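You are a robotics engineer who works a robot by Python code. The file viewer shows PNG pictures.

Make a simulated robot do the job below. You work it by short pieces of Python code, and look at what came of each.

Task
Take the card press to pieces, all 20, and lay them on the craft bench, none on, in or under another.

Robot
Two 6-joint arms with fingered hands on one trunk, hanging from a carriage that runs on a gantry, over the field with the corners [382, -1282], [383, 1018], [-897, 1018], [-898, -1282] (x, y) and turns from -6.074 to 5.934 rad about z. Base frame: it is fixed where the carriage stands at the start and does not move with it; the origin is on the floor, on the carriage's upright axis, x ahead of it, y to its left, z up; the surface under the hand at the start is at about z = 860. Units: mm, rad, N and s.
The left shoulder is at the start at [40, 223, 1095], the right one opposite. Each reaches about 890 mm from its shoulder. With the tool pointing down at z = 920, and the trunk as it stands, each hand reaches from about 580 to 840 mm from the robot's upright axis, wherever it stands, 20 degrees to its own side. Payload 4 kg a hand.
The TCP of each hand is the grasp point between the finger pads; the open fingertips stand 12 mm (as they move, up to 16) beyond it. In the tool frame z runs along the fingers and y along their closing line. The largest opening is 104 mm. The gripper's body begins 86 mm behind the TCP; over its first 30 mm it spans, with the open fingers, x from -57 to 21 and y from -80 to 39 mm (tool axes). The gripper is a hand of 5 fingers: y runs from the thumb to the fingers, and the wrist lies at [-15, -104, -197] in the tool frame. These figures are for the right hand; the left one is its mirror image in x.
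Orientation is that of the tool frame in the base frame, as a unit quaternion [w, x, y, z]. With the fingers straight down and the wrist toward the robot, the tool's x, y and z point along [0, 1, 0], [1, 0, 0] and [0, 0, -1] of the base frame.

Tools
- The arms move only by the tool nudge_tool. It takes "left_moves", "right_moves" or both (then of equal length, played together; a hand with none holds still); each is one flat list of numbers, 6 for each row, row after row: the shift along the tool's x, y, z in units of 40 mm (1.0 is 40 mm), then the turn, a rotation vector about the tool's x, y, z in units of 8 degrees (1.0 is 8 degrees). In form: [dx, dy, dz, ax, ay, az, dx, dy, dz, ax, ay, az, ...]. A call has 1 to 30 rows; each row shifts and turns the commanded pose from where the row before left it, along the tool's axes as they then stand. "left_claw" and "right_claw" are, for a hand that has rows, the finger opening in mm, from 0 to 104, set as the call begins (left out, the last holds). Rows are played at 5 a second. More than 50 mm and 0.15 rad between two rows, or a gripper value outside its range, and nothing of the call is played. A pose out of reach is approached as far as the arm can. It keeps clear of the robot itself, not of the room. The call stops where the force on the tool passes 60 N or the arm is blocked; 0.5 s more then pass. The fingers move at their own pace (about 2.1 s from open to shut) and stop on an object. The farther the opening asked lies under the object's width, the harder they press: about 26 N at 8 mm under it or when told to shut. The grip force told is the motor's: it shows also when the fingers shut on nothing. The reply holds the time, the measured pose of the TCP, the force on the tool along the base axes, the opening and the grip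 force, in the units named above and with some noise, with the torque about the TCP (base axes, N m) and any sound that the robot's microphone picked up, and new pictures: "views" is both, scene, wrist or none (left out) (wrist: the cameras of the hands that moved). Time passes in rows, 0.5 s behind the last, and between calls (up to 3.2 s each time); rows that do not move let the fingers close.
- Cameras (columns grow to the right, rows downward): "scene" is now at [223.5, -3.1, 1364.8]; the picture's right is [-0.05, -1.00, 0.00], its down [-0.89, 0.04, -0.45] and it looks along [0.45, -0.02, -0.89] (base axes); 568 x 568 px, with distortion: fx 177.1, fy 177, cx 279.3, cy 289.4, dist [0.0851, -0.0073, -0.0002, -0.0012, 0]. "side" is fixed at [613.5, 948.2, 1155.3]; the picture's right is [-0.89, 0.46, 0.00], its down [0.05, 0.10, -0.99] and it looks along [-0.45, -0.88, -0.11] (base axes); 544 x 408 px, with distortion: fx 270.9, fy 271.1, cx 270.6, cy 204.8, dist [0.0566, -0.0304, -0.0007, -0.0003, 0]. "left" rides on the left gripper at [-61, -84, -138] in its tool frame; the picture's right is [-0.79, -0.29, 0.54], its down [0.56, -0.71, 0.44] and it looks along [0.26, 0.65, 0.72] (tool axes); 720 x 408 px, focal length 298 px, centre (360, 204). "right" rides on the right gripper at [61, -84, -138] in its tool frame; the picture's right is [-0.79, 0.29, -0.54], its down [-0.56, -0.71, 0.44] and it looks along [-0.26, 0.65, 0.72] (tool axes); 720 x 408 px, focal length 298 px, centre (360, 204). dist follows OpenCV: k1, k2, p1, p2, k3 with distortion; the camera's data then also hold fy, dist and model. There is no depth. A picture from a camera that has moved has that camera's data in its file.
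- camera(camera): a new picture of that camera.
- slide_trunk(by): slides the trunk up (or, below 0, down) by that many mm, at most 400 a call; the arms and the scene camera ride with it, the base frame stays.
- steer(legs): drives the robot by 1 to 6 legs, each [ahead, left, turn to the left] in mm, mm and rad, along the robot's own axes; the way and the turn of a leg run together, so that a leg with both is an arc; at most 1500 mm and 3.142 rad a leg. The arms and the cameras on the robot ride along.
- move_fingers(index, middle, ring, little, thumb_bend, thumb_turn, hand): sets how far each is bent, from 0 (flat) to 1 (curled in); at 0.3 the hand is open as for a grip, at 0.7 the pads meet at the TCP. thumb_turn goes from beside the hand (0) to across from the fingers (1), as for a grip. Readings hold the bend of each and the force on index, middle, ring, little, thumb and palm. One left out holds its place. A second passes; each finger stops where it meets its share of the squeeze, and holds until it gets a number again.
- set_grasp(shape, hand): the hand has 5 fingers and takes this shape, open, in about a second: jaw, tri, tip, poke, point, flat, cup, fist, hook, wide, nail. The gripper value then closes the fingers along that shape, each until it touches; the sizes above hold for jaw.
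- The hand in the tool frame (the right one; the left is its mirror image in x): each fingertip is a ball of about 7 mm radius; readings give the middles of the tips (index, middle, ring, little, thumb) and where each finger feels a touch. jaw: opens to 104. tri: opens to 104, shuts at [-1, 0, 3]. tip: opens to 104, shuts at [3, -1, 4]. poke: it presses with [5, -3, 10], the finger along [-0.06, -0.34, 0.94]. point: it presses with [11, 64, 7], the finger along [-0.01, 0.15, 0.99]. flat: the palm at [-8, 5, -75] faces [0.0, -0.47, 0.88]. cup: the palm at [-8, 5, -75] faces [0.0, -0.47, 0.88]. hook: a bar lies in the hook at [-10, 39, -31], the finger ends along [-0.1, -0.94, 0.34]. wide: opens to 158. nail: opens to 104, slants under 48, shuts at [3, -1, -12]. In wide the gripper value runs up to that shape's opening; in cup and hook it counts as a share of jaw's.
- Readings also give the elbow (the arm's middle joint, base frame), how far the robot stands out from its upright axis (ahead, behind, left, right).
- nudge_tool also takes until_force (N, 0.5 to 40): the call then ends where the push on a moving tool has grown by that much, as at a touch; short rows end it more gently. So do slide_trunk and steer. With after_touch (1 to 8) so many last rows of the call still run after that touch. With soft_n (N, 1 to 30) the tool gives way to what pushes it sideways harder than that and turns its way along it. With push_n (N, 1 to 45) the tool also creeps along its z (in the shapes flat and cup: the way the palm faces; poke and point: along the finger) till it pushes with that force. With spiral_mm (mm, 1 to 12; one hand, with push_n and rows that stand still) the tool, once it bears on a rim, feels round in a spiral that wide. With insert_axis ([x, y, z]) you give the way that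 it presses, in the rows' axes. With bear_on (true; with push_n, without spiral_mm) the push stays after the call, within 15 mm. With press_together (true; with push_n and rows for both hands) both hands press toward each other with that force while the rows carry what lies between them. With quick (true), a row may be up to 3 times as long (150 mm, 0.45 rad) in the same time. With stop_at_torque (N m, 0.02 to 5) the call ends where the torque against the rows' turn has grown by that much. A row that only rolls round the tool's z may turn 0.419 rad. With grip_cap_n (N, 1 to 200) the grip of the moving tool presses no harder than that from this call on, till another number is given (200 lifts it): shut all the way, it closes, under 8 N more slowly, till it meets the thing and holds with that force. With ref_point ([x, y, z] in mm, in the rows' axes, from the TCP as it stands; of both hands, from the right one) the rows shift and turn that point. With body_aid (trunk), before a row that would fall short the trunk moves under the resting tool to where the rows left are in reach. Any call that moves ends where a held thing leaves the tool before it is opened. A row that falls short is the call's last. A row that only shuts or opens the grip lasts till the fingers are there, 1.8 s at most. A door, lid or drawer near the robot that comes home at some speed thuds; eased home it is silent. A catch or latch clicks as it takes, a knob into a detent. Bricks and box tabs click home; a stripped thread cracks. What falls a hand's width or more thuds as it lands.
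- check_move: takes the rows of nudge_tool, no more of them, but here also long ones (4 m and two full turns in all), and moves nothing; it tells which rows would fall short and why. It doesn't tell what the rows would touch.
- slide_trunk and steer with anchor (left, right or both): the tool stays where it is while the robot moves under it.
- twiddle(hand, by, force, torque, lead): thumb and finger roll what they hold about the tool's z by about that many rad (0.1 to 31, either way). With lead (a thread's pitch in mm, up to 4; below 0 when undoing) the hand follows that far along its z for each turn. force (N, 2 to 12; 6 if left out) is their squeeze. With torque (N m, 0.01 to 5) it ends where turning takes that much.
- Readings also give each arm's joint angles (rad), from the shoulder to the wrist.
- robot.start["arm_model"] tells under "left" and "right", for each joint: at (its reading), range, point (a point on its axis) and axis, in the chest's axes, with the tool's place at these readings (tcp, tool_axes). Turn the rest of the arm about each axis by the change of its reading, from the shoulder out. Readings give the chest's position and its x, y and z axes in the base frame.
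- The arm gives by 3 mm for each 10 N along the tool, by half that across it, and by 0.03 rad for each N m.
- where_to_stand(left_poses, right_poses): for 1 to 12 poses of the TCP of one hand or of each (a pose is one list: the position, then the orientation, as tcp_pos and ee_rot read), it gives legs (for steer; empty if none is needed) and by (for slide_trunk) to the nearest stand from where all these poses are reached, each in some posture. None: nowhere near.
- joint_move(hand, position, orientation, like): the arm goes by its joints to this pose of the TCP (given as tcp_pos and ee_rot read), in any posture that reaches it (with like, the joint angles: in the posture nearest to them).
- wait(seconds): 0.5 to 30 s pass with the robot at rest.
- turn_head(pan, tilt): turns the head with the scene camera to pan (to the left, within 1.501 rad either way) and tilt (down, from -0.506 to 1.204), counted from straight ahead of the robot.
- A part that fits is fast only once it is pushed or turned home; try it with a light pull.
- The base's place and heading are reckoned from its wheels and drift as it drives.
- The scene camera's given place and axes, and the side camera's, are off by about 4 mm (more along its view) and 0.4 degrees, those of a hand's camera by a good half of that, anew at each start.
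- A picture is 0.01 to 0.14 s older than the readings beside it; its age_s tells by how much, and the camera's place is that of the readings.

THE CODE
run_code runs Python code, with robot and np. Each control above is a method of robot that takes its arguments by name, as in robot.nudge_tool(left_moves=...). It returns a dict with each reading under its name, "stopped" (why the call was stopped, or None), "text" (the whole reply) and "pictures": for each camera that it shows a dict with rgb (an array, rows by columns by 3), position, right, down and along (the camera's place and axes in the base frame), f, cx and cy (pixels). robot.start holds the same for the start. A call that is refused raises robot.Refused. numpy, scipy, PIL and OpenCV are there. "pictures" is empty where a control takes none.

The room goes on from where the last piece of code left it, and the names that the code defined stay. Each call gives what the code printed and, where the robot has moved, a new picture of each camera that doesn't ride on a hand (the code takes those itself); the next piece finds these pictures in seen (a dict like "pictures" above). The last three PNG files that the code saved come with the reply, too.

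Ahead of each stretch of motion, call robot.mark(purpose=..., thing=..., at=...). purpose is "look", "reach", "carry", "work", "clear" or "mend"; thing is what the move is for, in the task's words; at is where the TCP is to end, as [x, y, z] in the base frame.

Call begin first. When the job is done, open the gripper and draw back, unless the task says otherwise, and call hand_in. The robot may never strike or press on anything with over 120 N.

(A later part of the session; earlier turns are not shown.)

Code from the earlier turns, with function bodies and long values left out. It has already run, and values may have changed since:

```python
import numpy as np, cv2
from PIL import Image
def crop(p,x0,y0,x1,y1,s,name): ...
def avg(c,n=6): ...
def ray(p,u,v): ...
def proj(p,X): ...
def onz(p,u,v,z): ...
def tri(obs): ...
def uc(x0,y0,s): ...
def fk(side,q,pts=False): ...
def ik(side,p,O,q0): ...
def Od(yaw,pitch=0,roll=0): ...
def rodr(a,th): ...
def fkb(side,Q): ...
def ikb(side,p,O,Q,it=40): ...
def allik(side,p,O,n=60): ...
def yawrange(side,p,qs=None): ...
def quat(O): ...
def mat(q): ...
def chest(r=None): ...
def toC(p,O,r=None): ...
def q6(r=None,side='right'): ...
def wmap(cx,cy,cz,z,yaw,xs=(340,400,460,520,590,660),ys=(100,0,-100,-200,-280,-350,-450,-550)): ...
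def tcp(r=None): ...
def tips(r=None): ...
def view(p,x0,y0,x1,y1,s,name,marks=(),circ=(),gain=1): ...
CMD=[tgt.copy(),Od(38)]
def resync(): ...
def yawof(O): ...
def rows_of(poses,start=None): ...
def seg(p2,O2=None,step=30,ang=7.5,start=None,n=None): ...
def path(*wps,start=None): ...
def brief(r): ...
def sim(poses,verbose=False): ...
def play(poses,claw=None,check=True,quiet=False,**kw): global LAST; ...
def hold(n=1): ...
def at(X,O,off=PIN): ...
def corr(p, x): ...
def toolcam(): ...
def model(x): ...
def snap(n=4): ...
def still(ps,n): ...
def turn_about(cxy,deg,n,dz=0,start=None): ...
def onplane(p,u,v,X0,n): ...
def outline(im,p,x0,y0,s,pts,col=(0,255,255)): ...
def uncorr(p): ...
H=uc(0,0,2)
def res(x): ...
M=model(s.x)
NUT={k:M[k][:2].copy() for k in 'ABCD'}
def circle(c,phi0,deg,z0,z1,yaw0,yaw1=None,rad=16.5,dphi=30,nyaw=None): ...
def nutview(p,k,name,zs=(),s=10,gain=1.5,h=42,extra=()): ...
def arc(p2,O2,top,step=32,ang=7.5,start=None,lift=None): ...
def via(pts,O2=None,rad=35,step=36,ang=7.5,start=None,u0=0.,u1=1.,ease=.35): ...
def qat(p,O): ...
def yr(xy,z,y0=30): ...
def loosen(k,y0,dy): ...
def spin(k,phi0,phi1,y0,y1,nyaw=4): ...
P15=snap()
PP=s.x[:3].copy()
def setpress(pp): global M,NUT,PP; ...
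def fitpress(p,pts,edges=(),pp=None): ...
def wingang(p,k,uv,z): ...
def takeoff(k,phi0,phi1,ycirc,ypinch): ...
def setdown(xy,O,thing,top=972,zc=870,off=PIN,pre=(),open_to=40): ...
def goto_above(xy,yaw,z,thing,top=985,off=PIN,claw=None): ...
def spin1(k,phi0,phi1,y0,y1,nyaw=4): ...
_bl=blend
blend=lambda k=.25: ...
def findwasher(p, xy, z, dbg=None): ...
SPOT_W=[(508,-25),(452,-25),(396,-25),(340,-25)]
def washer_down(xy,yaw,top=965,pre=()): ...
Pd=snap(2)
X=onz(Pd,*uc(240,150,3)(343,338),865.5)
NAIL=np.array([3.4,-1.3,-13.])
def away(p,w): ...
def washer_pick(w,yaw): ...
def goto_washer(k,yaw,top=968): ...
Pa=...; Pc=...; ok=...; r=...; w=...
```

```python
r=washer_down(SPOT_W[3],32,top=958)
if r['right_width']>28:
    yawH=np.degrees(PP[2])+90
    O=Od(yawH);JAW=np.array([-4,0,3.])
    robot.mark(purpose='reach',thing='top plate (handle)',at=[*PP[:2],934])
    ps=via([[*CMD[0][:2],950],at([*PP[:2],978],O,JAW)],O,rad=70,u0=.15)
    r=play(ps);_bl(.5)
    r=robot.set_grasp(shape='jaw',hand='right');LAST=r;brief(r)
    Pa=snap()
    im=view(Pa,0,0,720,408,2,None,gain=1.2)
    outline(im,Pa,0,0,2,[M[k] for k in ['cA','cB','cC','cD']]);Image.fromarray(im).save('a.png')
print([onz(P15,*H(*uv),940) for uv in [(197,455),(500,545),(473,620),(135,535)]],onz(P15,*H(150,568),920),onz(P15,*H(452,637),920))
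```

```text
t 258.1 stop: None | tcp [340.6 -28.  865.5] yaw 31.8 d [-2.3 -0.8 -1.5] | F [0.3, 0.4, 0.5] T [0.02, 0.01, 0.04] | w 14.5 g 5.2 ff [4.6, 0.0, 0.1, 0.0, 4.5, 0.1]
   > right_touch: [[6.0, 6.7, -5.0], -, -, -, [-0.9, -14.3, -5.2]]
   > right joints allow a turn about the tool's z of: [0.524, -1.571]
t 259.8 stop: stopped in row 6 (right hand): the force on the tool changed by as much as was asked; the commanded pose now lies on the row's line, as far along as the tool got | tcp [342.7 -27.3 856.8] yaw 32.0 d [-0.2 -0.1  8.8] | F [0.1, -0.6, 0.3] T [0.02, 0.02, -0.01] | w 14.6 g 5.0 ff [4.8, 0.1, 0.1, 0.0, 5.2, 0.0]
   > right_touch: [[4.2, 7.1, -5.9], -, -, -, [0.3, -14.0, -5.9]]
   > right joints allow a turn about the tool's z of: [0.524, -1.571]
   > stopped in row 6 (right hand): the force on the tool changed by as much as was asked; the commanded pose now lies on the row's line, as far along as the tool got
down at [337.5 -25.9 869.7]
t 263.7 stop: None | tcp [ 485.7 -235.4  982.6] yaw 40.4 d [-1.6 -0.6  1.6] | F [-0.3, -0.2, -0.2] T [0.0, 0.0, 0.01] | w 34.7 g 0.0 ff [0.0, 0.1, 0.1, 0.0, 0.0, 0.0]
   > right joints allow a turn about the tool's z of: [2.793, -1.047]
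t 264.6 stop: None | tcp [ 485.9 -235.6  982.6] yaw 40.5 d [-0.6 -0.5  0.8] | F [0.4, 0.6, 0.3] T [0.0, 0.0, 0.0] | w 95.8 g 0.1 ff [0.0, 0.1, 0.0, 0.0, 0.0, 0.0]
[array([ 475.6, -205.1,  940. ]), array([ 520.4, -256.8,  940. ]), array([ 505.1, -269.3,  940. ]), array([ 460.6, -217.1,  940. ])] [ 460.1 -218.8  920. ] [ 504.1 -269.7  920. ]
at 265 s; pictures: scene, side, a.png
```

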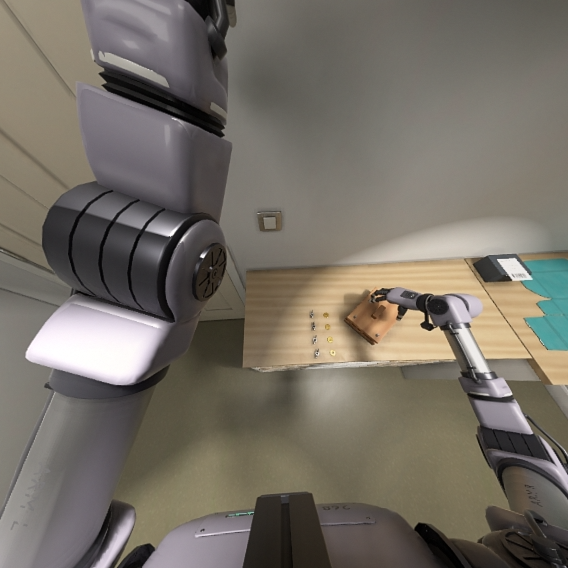

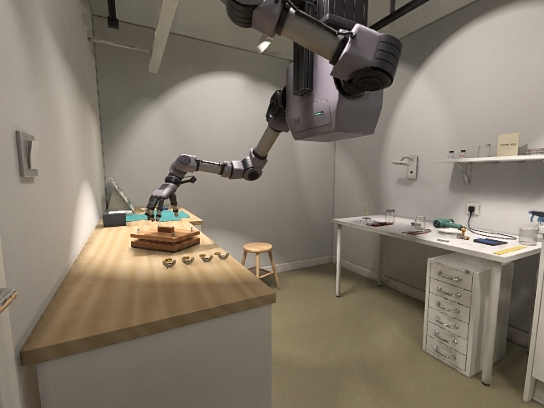

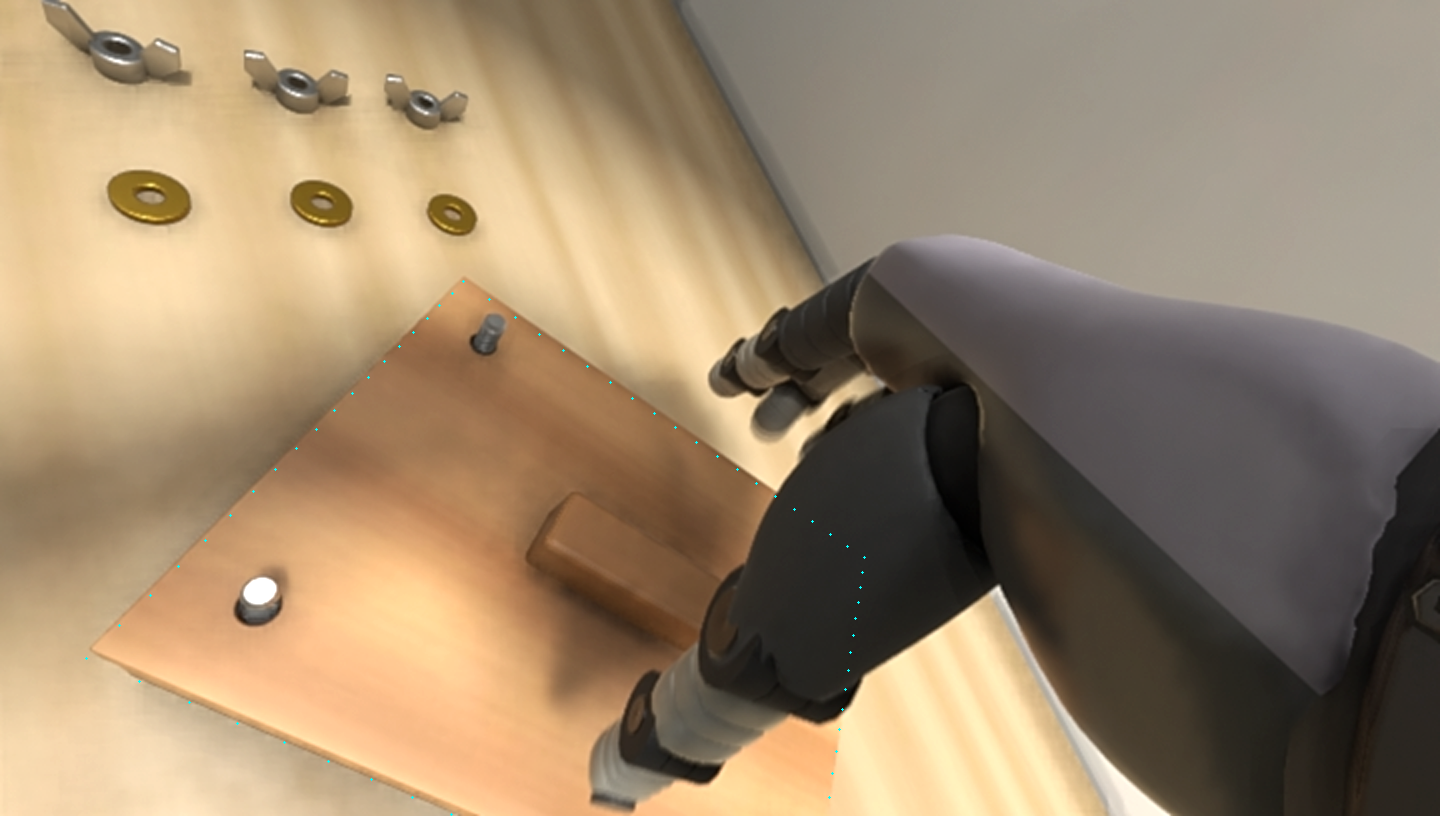

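```python
x=fitpress(Pa,[('cA',H(464,277)),('cD',H(90,651)),('A',H(494,321)),('D',H(260,590))])
setpress((x+PP)/2);print(PP)
O=Od(np.degrees(PP[2])+90)
r=play(path((at([*PP[:2],945],O,JAW),O,12),(at([*PP[:2],930],O,JAW),O,6)),claw=44);blend()
r=play(hold(4),claw=0,grip_cap_n=22);print(r['right_fingertips'])
Pa=snap();view(Pa,200,100,520,408,3,'a.png',gain=1.3);
```

```text
fit [ 491.1 -235.4] -49.3 [ 0.1 -0.2 -0.3 -0.4  0.2  0.3  0.   0.3]
[ 490.5 -236.6   -0.9]
t 268.5 stop: None | tcp [ 488.5 -234.7  934. ] yaw 40.5 d [ 0.6 -1.1  1. ] | F [-0.4, -1.3, 0.8] T [0.02, 0.0, 0.0] | w 44.8 g 0.1 ff [0.0, 0.1, 0.1, 0.0, 0.1, 0.1]
   > right joints allow a turn about the tool's z of: [3.491, -1.92]
t 270.6 stop: None | tcp [ 488.5 -234.5  934.3] yaw 40.5 d [ 0.5 -0.6  1. ] | F [1.7, 1.2, 0.0] T [0.04, 0.02, 0.06] | w 13.6 g 21.8 ff [13.1, 4.9, 3.3, 0.0, 20.5, 0.0]
   > right_mean force: [0.6, 0.44, 0.26]
   > right_touch: [[6.8, 9.0, 4.7], [-9.1, 8.8, 3.9], [-26.9, 8.7, -0.1], -, [-0.3, -12.7, 2.7]]
   > right joints allow a turn about the tool's z of: [3.491, -1.92]
[[6.9, 13.4, 4.7], [-9.7, 13.8, 4.5], [-27.4, 14.4, -0.1], [-45.7, 7.5, -11.8], [0.0, -17.9, 2.8]]
at 271 s; pictures: scene, side, a.png
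```

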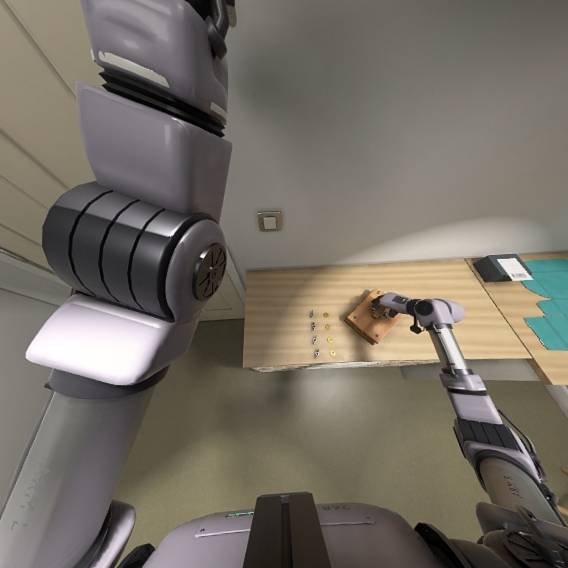

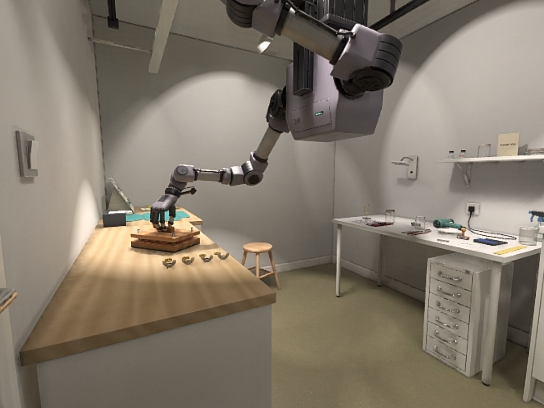

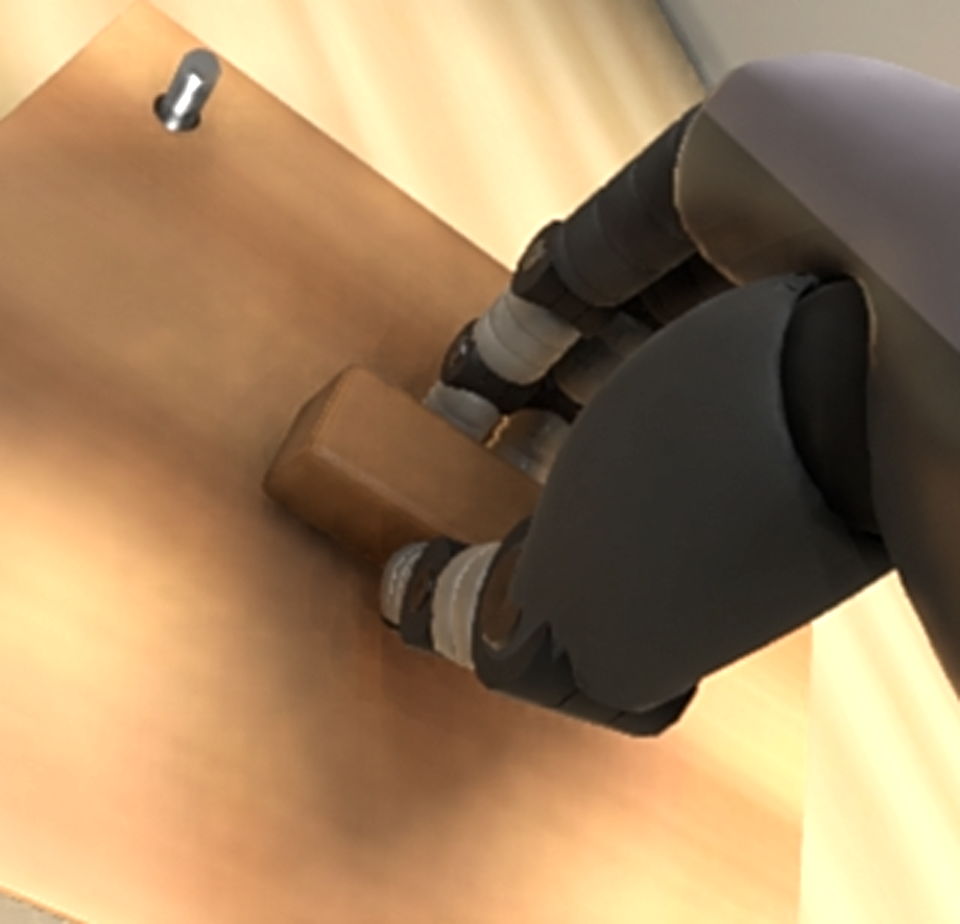

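```python
robot.mark(purpose='carry',thing='top plate',at=[645,20,896])
p0=CMD[0].copy()
r=play(still(path((p0+[0,0,8],None,2.5),(p0+[0,0,48],None,4.5)),2),until_force=7)
Ps=avg('side',4);crop(Ps,115,190,215,265,10,'b.png')
Pa=snap();Image.fromarray(cv2.resize(Pa['rgb'],None,fx=2,fy=2)).save('a.png')
```

```text
t 273.8 stop: None | tcp [ 487.6 -233.4  980.7] yaw 40.5 d [-0.4  0.5 -0.5] | F [0.1, -0.4, -2.6] T [-0.01, -0.01, 0.01] | w 12.6 g 22.3 ff [12.3, 5.0, 2.8, 0.1, 19.8, 0.0]
   > right_mean force: [-0.31, -0.14, -3.65]
   > right_touch: [[6.9, 9.5, 4.1], [-9.7, 9.2, 3.7], [-26.9, 9.1, -0.5], -, [0.3, -12.6, 3.1]]
   > right joints allow a turn about the tool's z of: [2.793, -1.047]
at 274 s; pictures: scene, side, b.png, a.png
```

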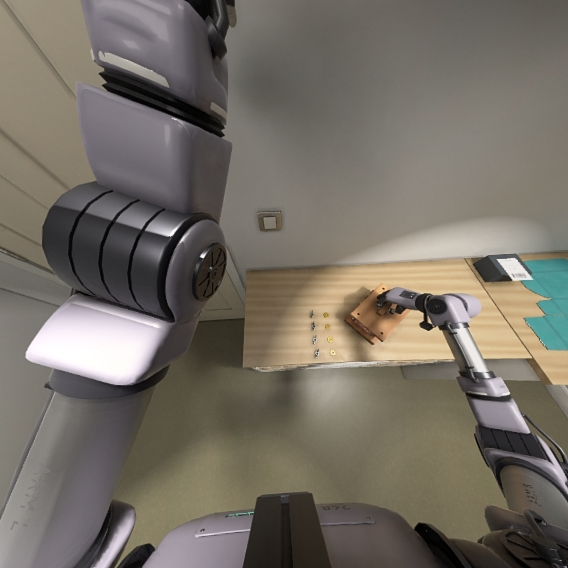

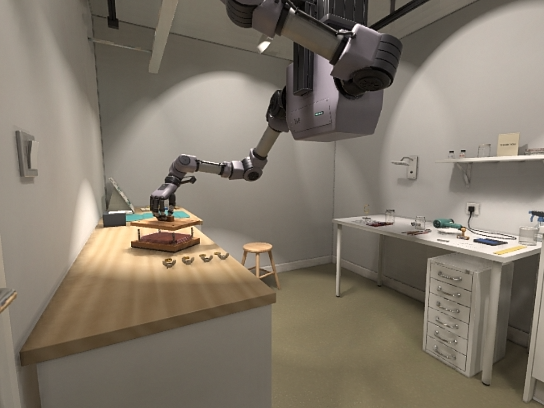

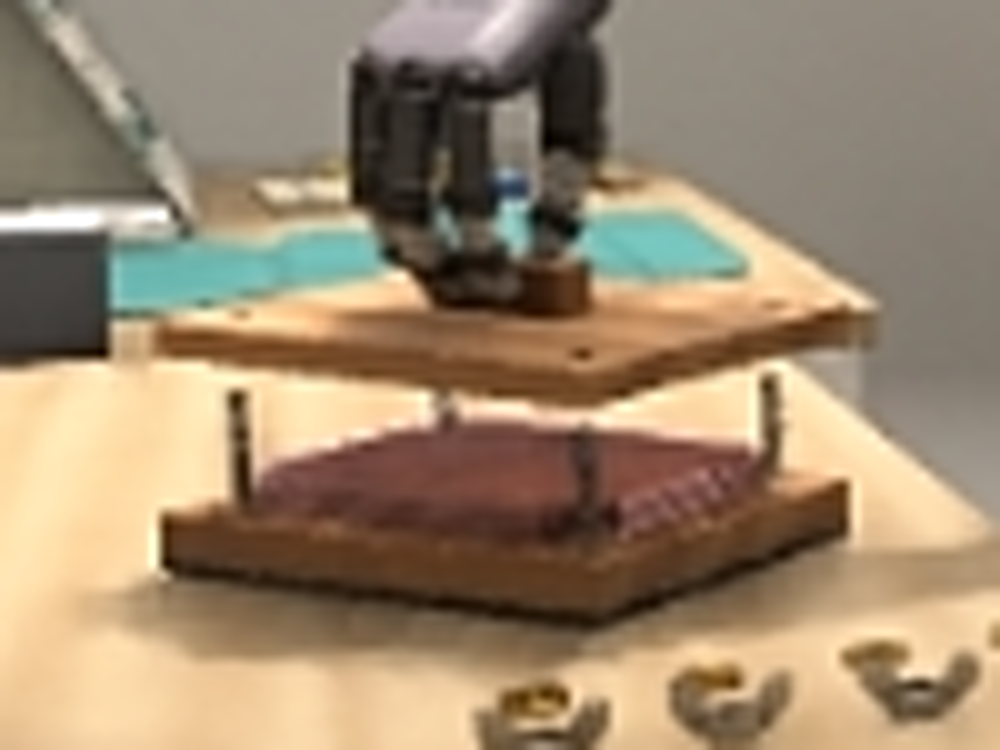

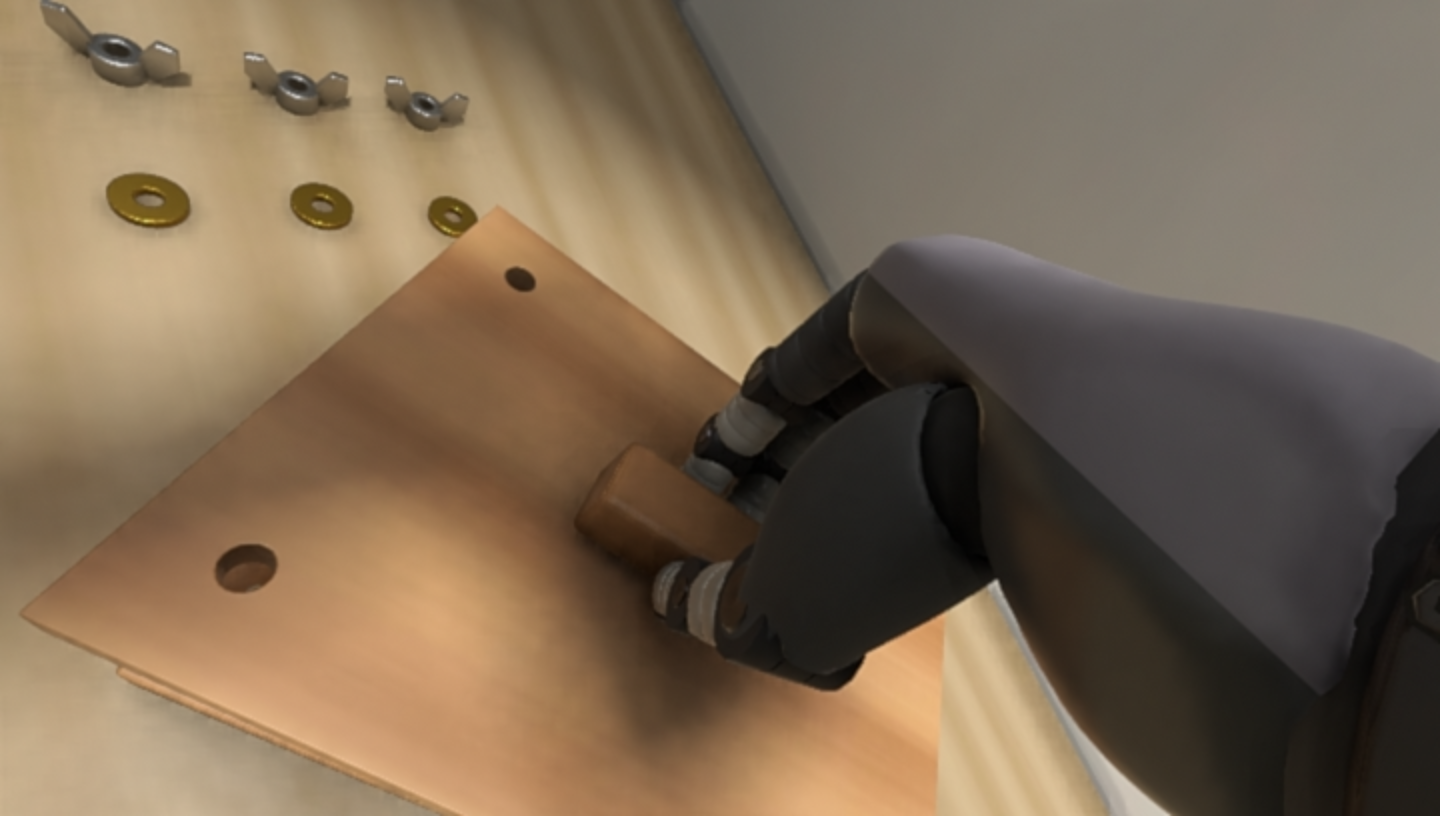

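```python
O=Od(0);xy=(680,-5)
zt=933.5-(907.8-861.3)
ps=via([[*CMD[0][:2],992],[600,-120,988],[*xy,950],[*xy,zt+10]],O,rad=50,step=26,u0=.05,u1=.8)
print(sim(ps),len(ps),zt)
r=play(ps);blend()
r=play(path(([*xy,zt+3],O,3.5),([*xy,zt-8],O,1.2)),until_force=4.5)
Ps=avg('side',2);crop(Ps,95,190,235,290,8,'b.png')
```

```text
(np.float64(0.29536027813516086), np.float64(75.68805879199283), np.float64(1.1907461575548039e-12)) 15 887.0
t 277.3 stop: None | tcp [681.4  -5.4 895.6] yaw -0.0 d [ 1.4 -0.4 -1.4] | F [-0.6, 0.2, -3.6] T [-0.01, 0.02, 0.03] | w 12.6 g 22.1 ff [13.1, 4.6, 1.6, 0.0, 19.3, 0.0]
   > right_touch: [[6.6, 8.8, 5.7], [-10.0, 8.9, 2.8], [-27.6, 8.3, 0.2], -, [1.3, -12.9, 3.1]]
   > right joints allow a turn about the tool's z of: [0.873, -0.873]
t 278.5 stop: stopped in row 4 (right hand): the force on the tool changed by as much as was asked; the commanded pose now lies on the row's line, as far along as the tool got | tcp [681.5  -4.9 892.2] yaw -0.2 d [ 1.5  0.1 13.2] | F [0.1, 0.2, -1.5] T [0.02, -0.02, 0.03] | w 12.6 g 22.3 ff [13.7, 5.0, 1.8, 0.0, 20.8, 0.0]
   > right_touch: [[7.2, 8.4, 4.9], [-10.1, 8.1, 4.7], [-27.0, 8.3, 0.0], -, [0.8, -13.6, 2.7]]
   > right joints allow a turn about the tool's z of: [0.873, -0.698]
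   > stopped in row 4 (right hand): the force on the tool changed by as much as was asked; the commanded pose now lies on the row's line, as far along as the tool got
at 278 s; pictures: scene, side, b.png
```

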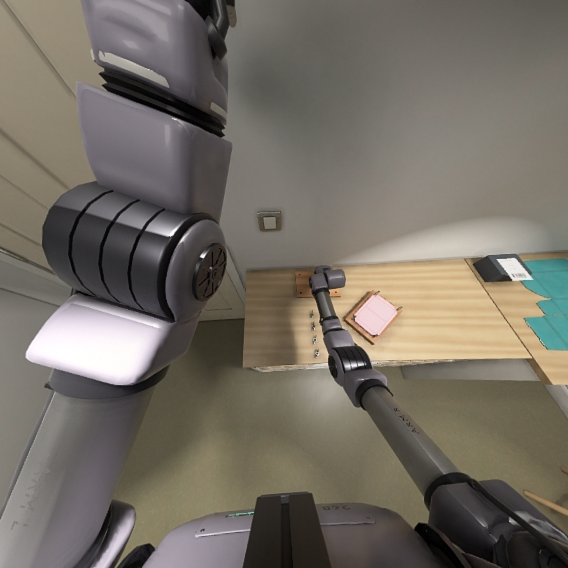

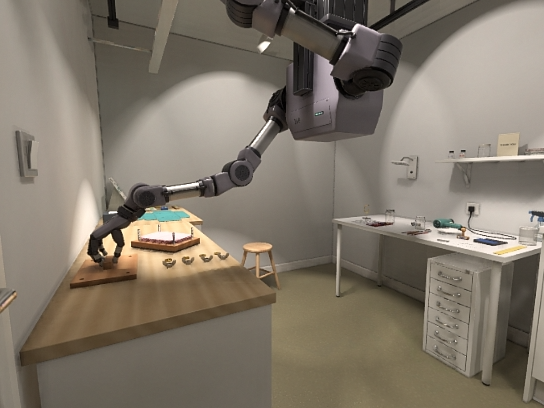

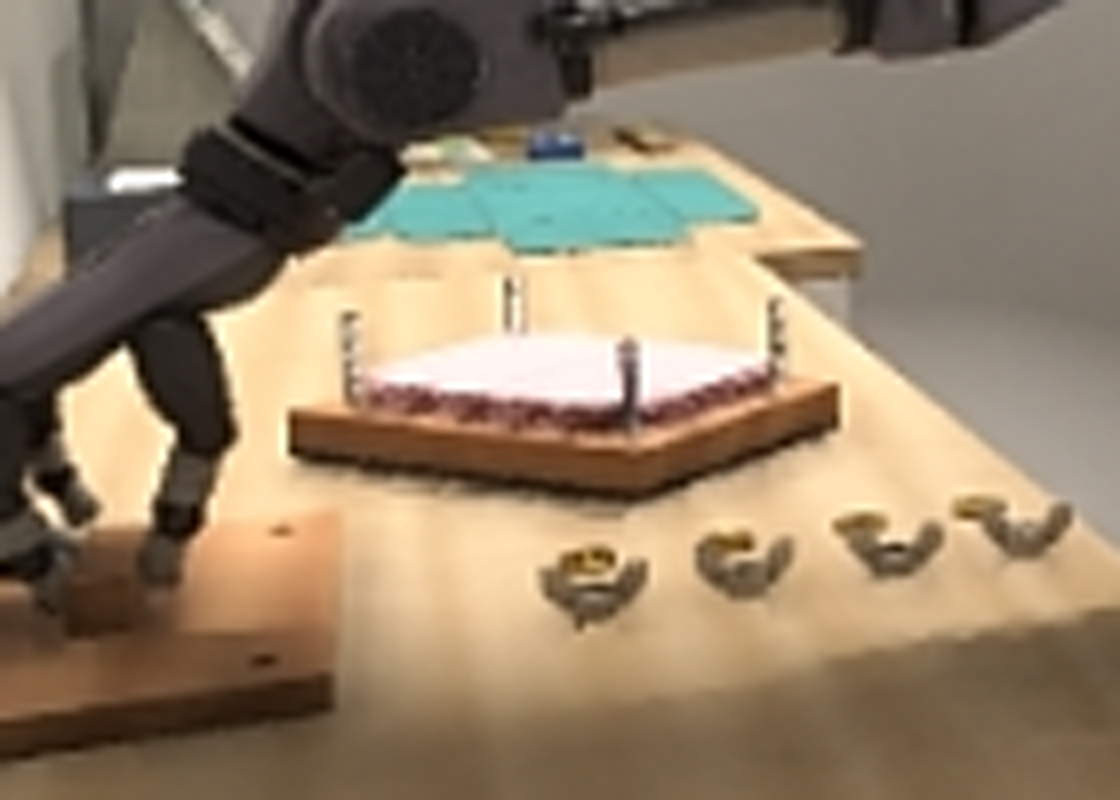

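```python
r=play(still(path((CMD[0]+[0,0,-1.5],None,1)),2))
robot.mark(purpose='clear',thing='top plate',at=[680,-5,940])
r=play(hold(2),claw=50)
Ps=avg('scene',8);crop(Ps,330,275,420,355,10,'c.png')
robot.mark(purpose='reach',thing='top card',at=[540,-230,985])
O=Od(15)
ps=via([[*CMD[0][:2],975],[575,-225,990]],O,rad=70,u0=.15)
r=play(ps);_bl(.5)
Pk=snap(6);Image.fromarray(cv2.resize(Pk['rgb'],None,fx=2,fy=2,interpolation=cv2.INTER_CUBIC)).save('a.png')
```

```text
t 279.4 stop: None | tcp [681.3  -4.9 892.2] yaw 0.0 d [-0.2  0.   1.5] | F [0.1, 0.1, -0.2] T [0.0, -0.05, -0.02] | w 12.6 g 22.2 ff [13.7, 5.1, 1.8, 0.1, 21.0, 0.1]
   > right_mean force: [-0.63, -0.06, -0.4]
   > right_touch: [[7.2, 8.8, 5.3], [-10.0, 7.7, 1.8], [-26.6, 7.2, -0.5], -, [0.0, -12.6, 3.4]]
   > right joints allow a turn about the tool's z of: [0.873, -0.698]
t 281.2 stop: None | tcp [680.1  -6.2 892.7] yaw -0.0 d [-1.4 -1.3  2. ] | F [0.6, -0.1, -0.1] T [-0.01, 0.0, 0.0] | w 49.4 g 0.1 ff [0.1, 0.1, 0.0, 0.1, 0.0, 0.0]
   > right_mean force: [-0.06, -0.02, 0.38]
   > right joints allow a turn about the tool's z of: [0.873, -0.698]
t 283.7 stop: None | tcp [ 574.6 -223.8  991.9] yaw 15.2 d [-0.4  1.2  1.9] | F [-0.6, 0.3, 0.7] T [0.02, 0.0, 0.02] | w 49.4 g 0.2 ff [0.0, 0.0, 0.0, 0.0, 0.0, 0.0]
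   > right joints allow a turn about the tool's z of: [2.793, -1.222]
at 284 s; pictures: scene, side, c.png, a.png
```

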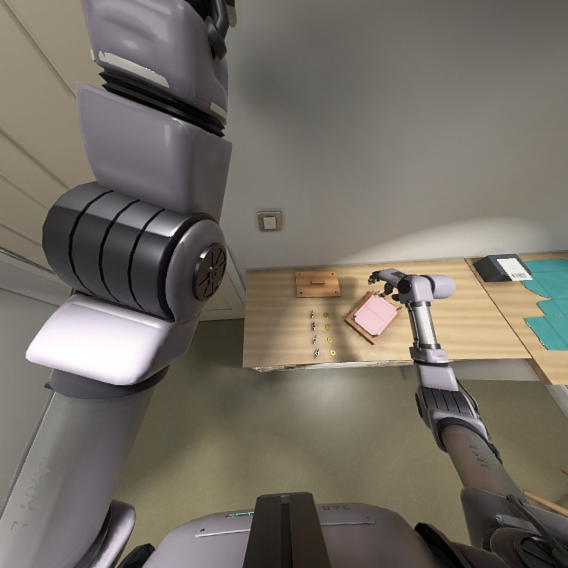

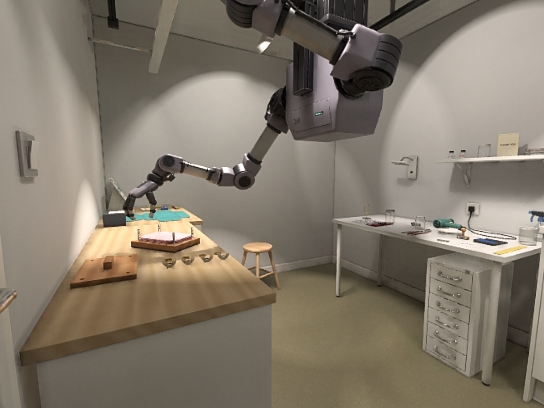

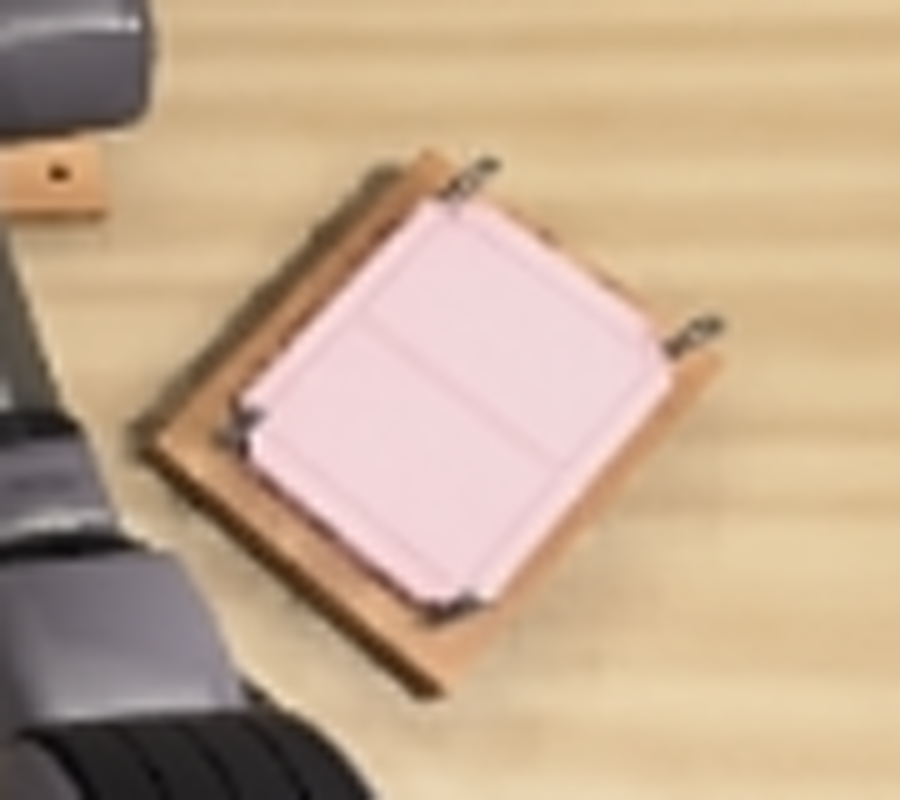

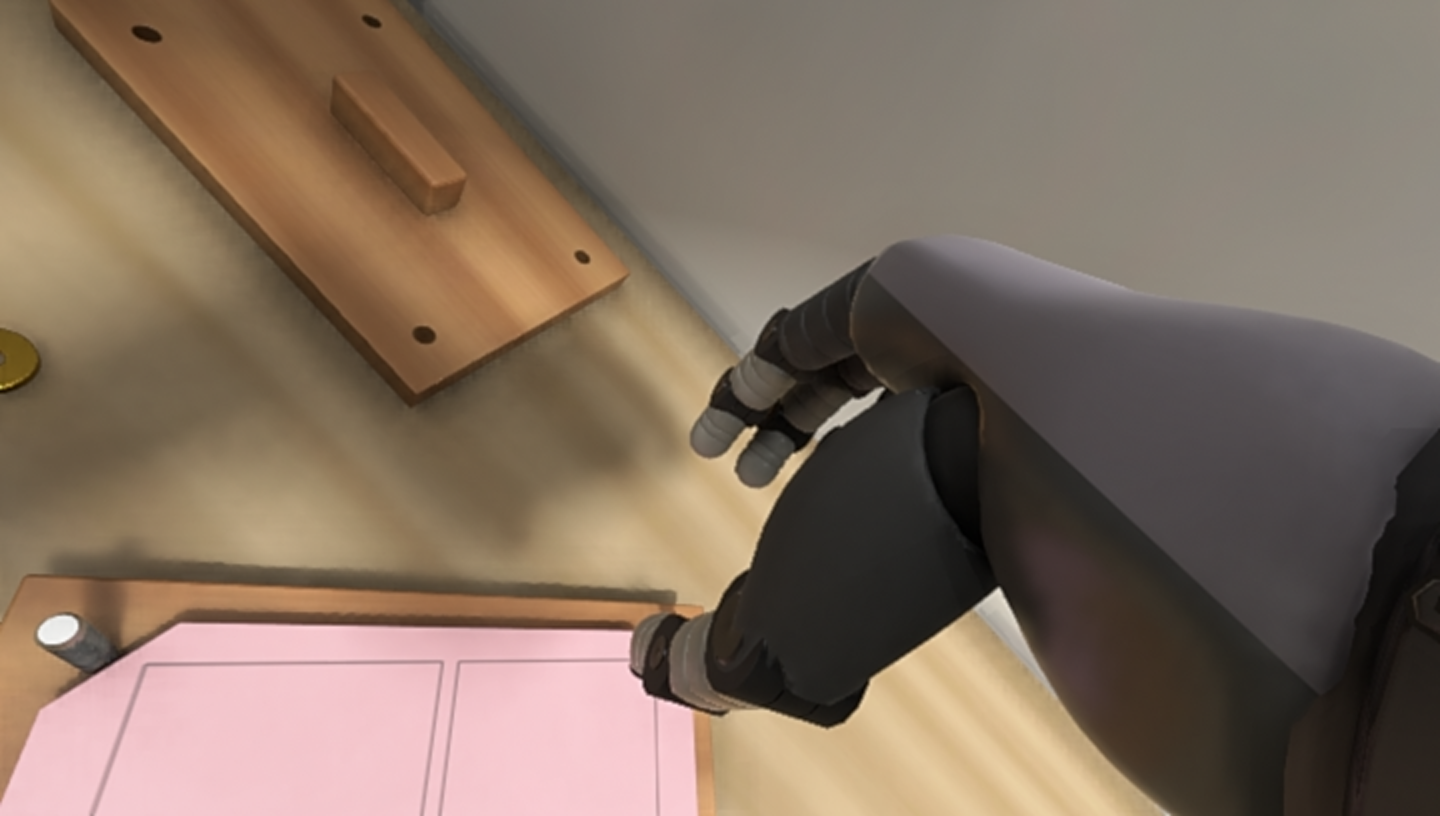

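```python
def pl(X):
    a=np.array([np.cos(PP[2]),np.sin(PP[2])]);b=np.array([-a[1],a[0]]);d=np.array(X)[:2]-PP[:2];return np.array([d@a,d@b,X[2]]).round(1)
def wl(u,v,z):
    a=np.array([np.cos(PP[2]),np.sin(PP[2])]);b=np.array([-a[1],a[0]]);return np.array([*(PP[:2]+u*a+v*b),z])
print('bolt top',pl(onz(Pk,*H(60,630),936)))
for z in (885,890,895): print('base corner',pl(onz(Pk,*H(26,576),z)),pl(onz(Pk,*H(703,606),z)))
for z in (900,905,908): print('card',[pl(onz(Pk,*H(*uv),z)) for uv in [(181,623),(41,709),(630,630),(697,810),(0,803),(146,664),(443,661),(459,661)]])
print('plate thickness',[ (onz(Pk,*H(417,396),z),onz(Pk,*H(412,406),861.3)) for z in (873,876,879)])
Ps=avg('side',12);crop(Ps,125,218,205,258,16,'b.png')
Pc=avg('scene',12);crop(Pc,335,280,415,350,12,'c.png')
view(Pk,0,280,130,408,9,'a.png');
```

```text
bolt top [-86.8  55.2 936. ]
base corner [-109.4   77.7  885. ] [114.5  76.9 885. ]
base corner [-108.1   76.6  890. ] [111.2  75.8 890. ]
base corner [-106.8   75.5  895. ] [108.   74.7 895. ]
card [array([-71. ,  63.2, 900. ]), array([-92.2,  42.4, 900. ]), array([ 69.1,  63.1, 900. ]), array([ 96.3,  -1.1, 900. ]), array([-92.5,  22.8, 900. ]), array([-75.4,  52.5, 900. ]), array([ -0.2,  52.3, 900. ]), array([  4.9,  52.2, 900. ])]
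card [array([-70.4,  62.3, 905. ]), array([-91.1,  42. , 905. ]), array([ 66.6,  62.2, 905. ]), array([ 93.3,  -0.6, 905. ]), array([-91.5,  22.8, 905. ]), array([-74.7,  51.9, 905. ]), array([ -1.1,  51.7, 905. ]), array([  3.9,  51.6, 905. ])]
card [array([-70.1,  61.8, 908. ]), array([-90.5,  41.7, 908. ]), array([ 65.2,  61.7, 908. ]), array([ 91.5,  -0.3, 908. ]), array([-90.8,  22.8, 908. ]), array([-74.3,  51.5, 908. ]), array([ -1.7,  51.3, 908. ]), array([  3.2,  51.2, 908. ])]
plate thickness [(array([ 602.2, -114.3,  873. ]), array([ 602.7, -113.6,  861.3])), (array([ 600.8, -115.1,  876. ]), array([ 602.7, -113.6,  861.3])), (array([ 599.3, -116. ,  879. ]), array([ 602.7, -113.6,  861.3]))]
at 284 s; pictures: b.png, c.png, a.png
```

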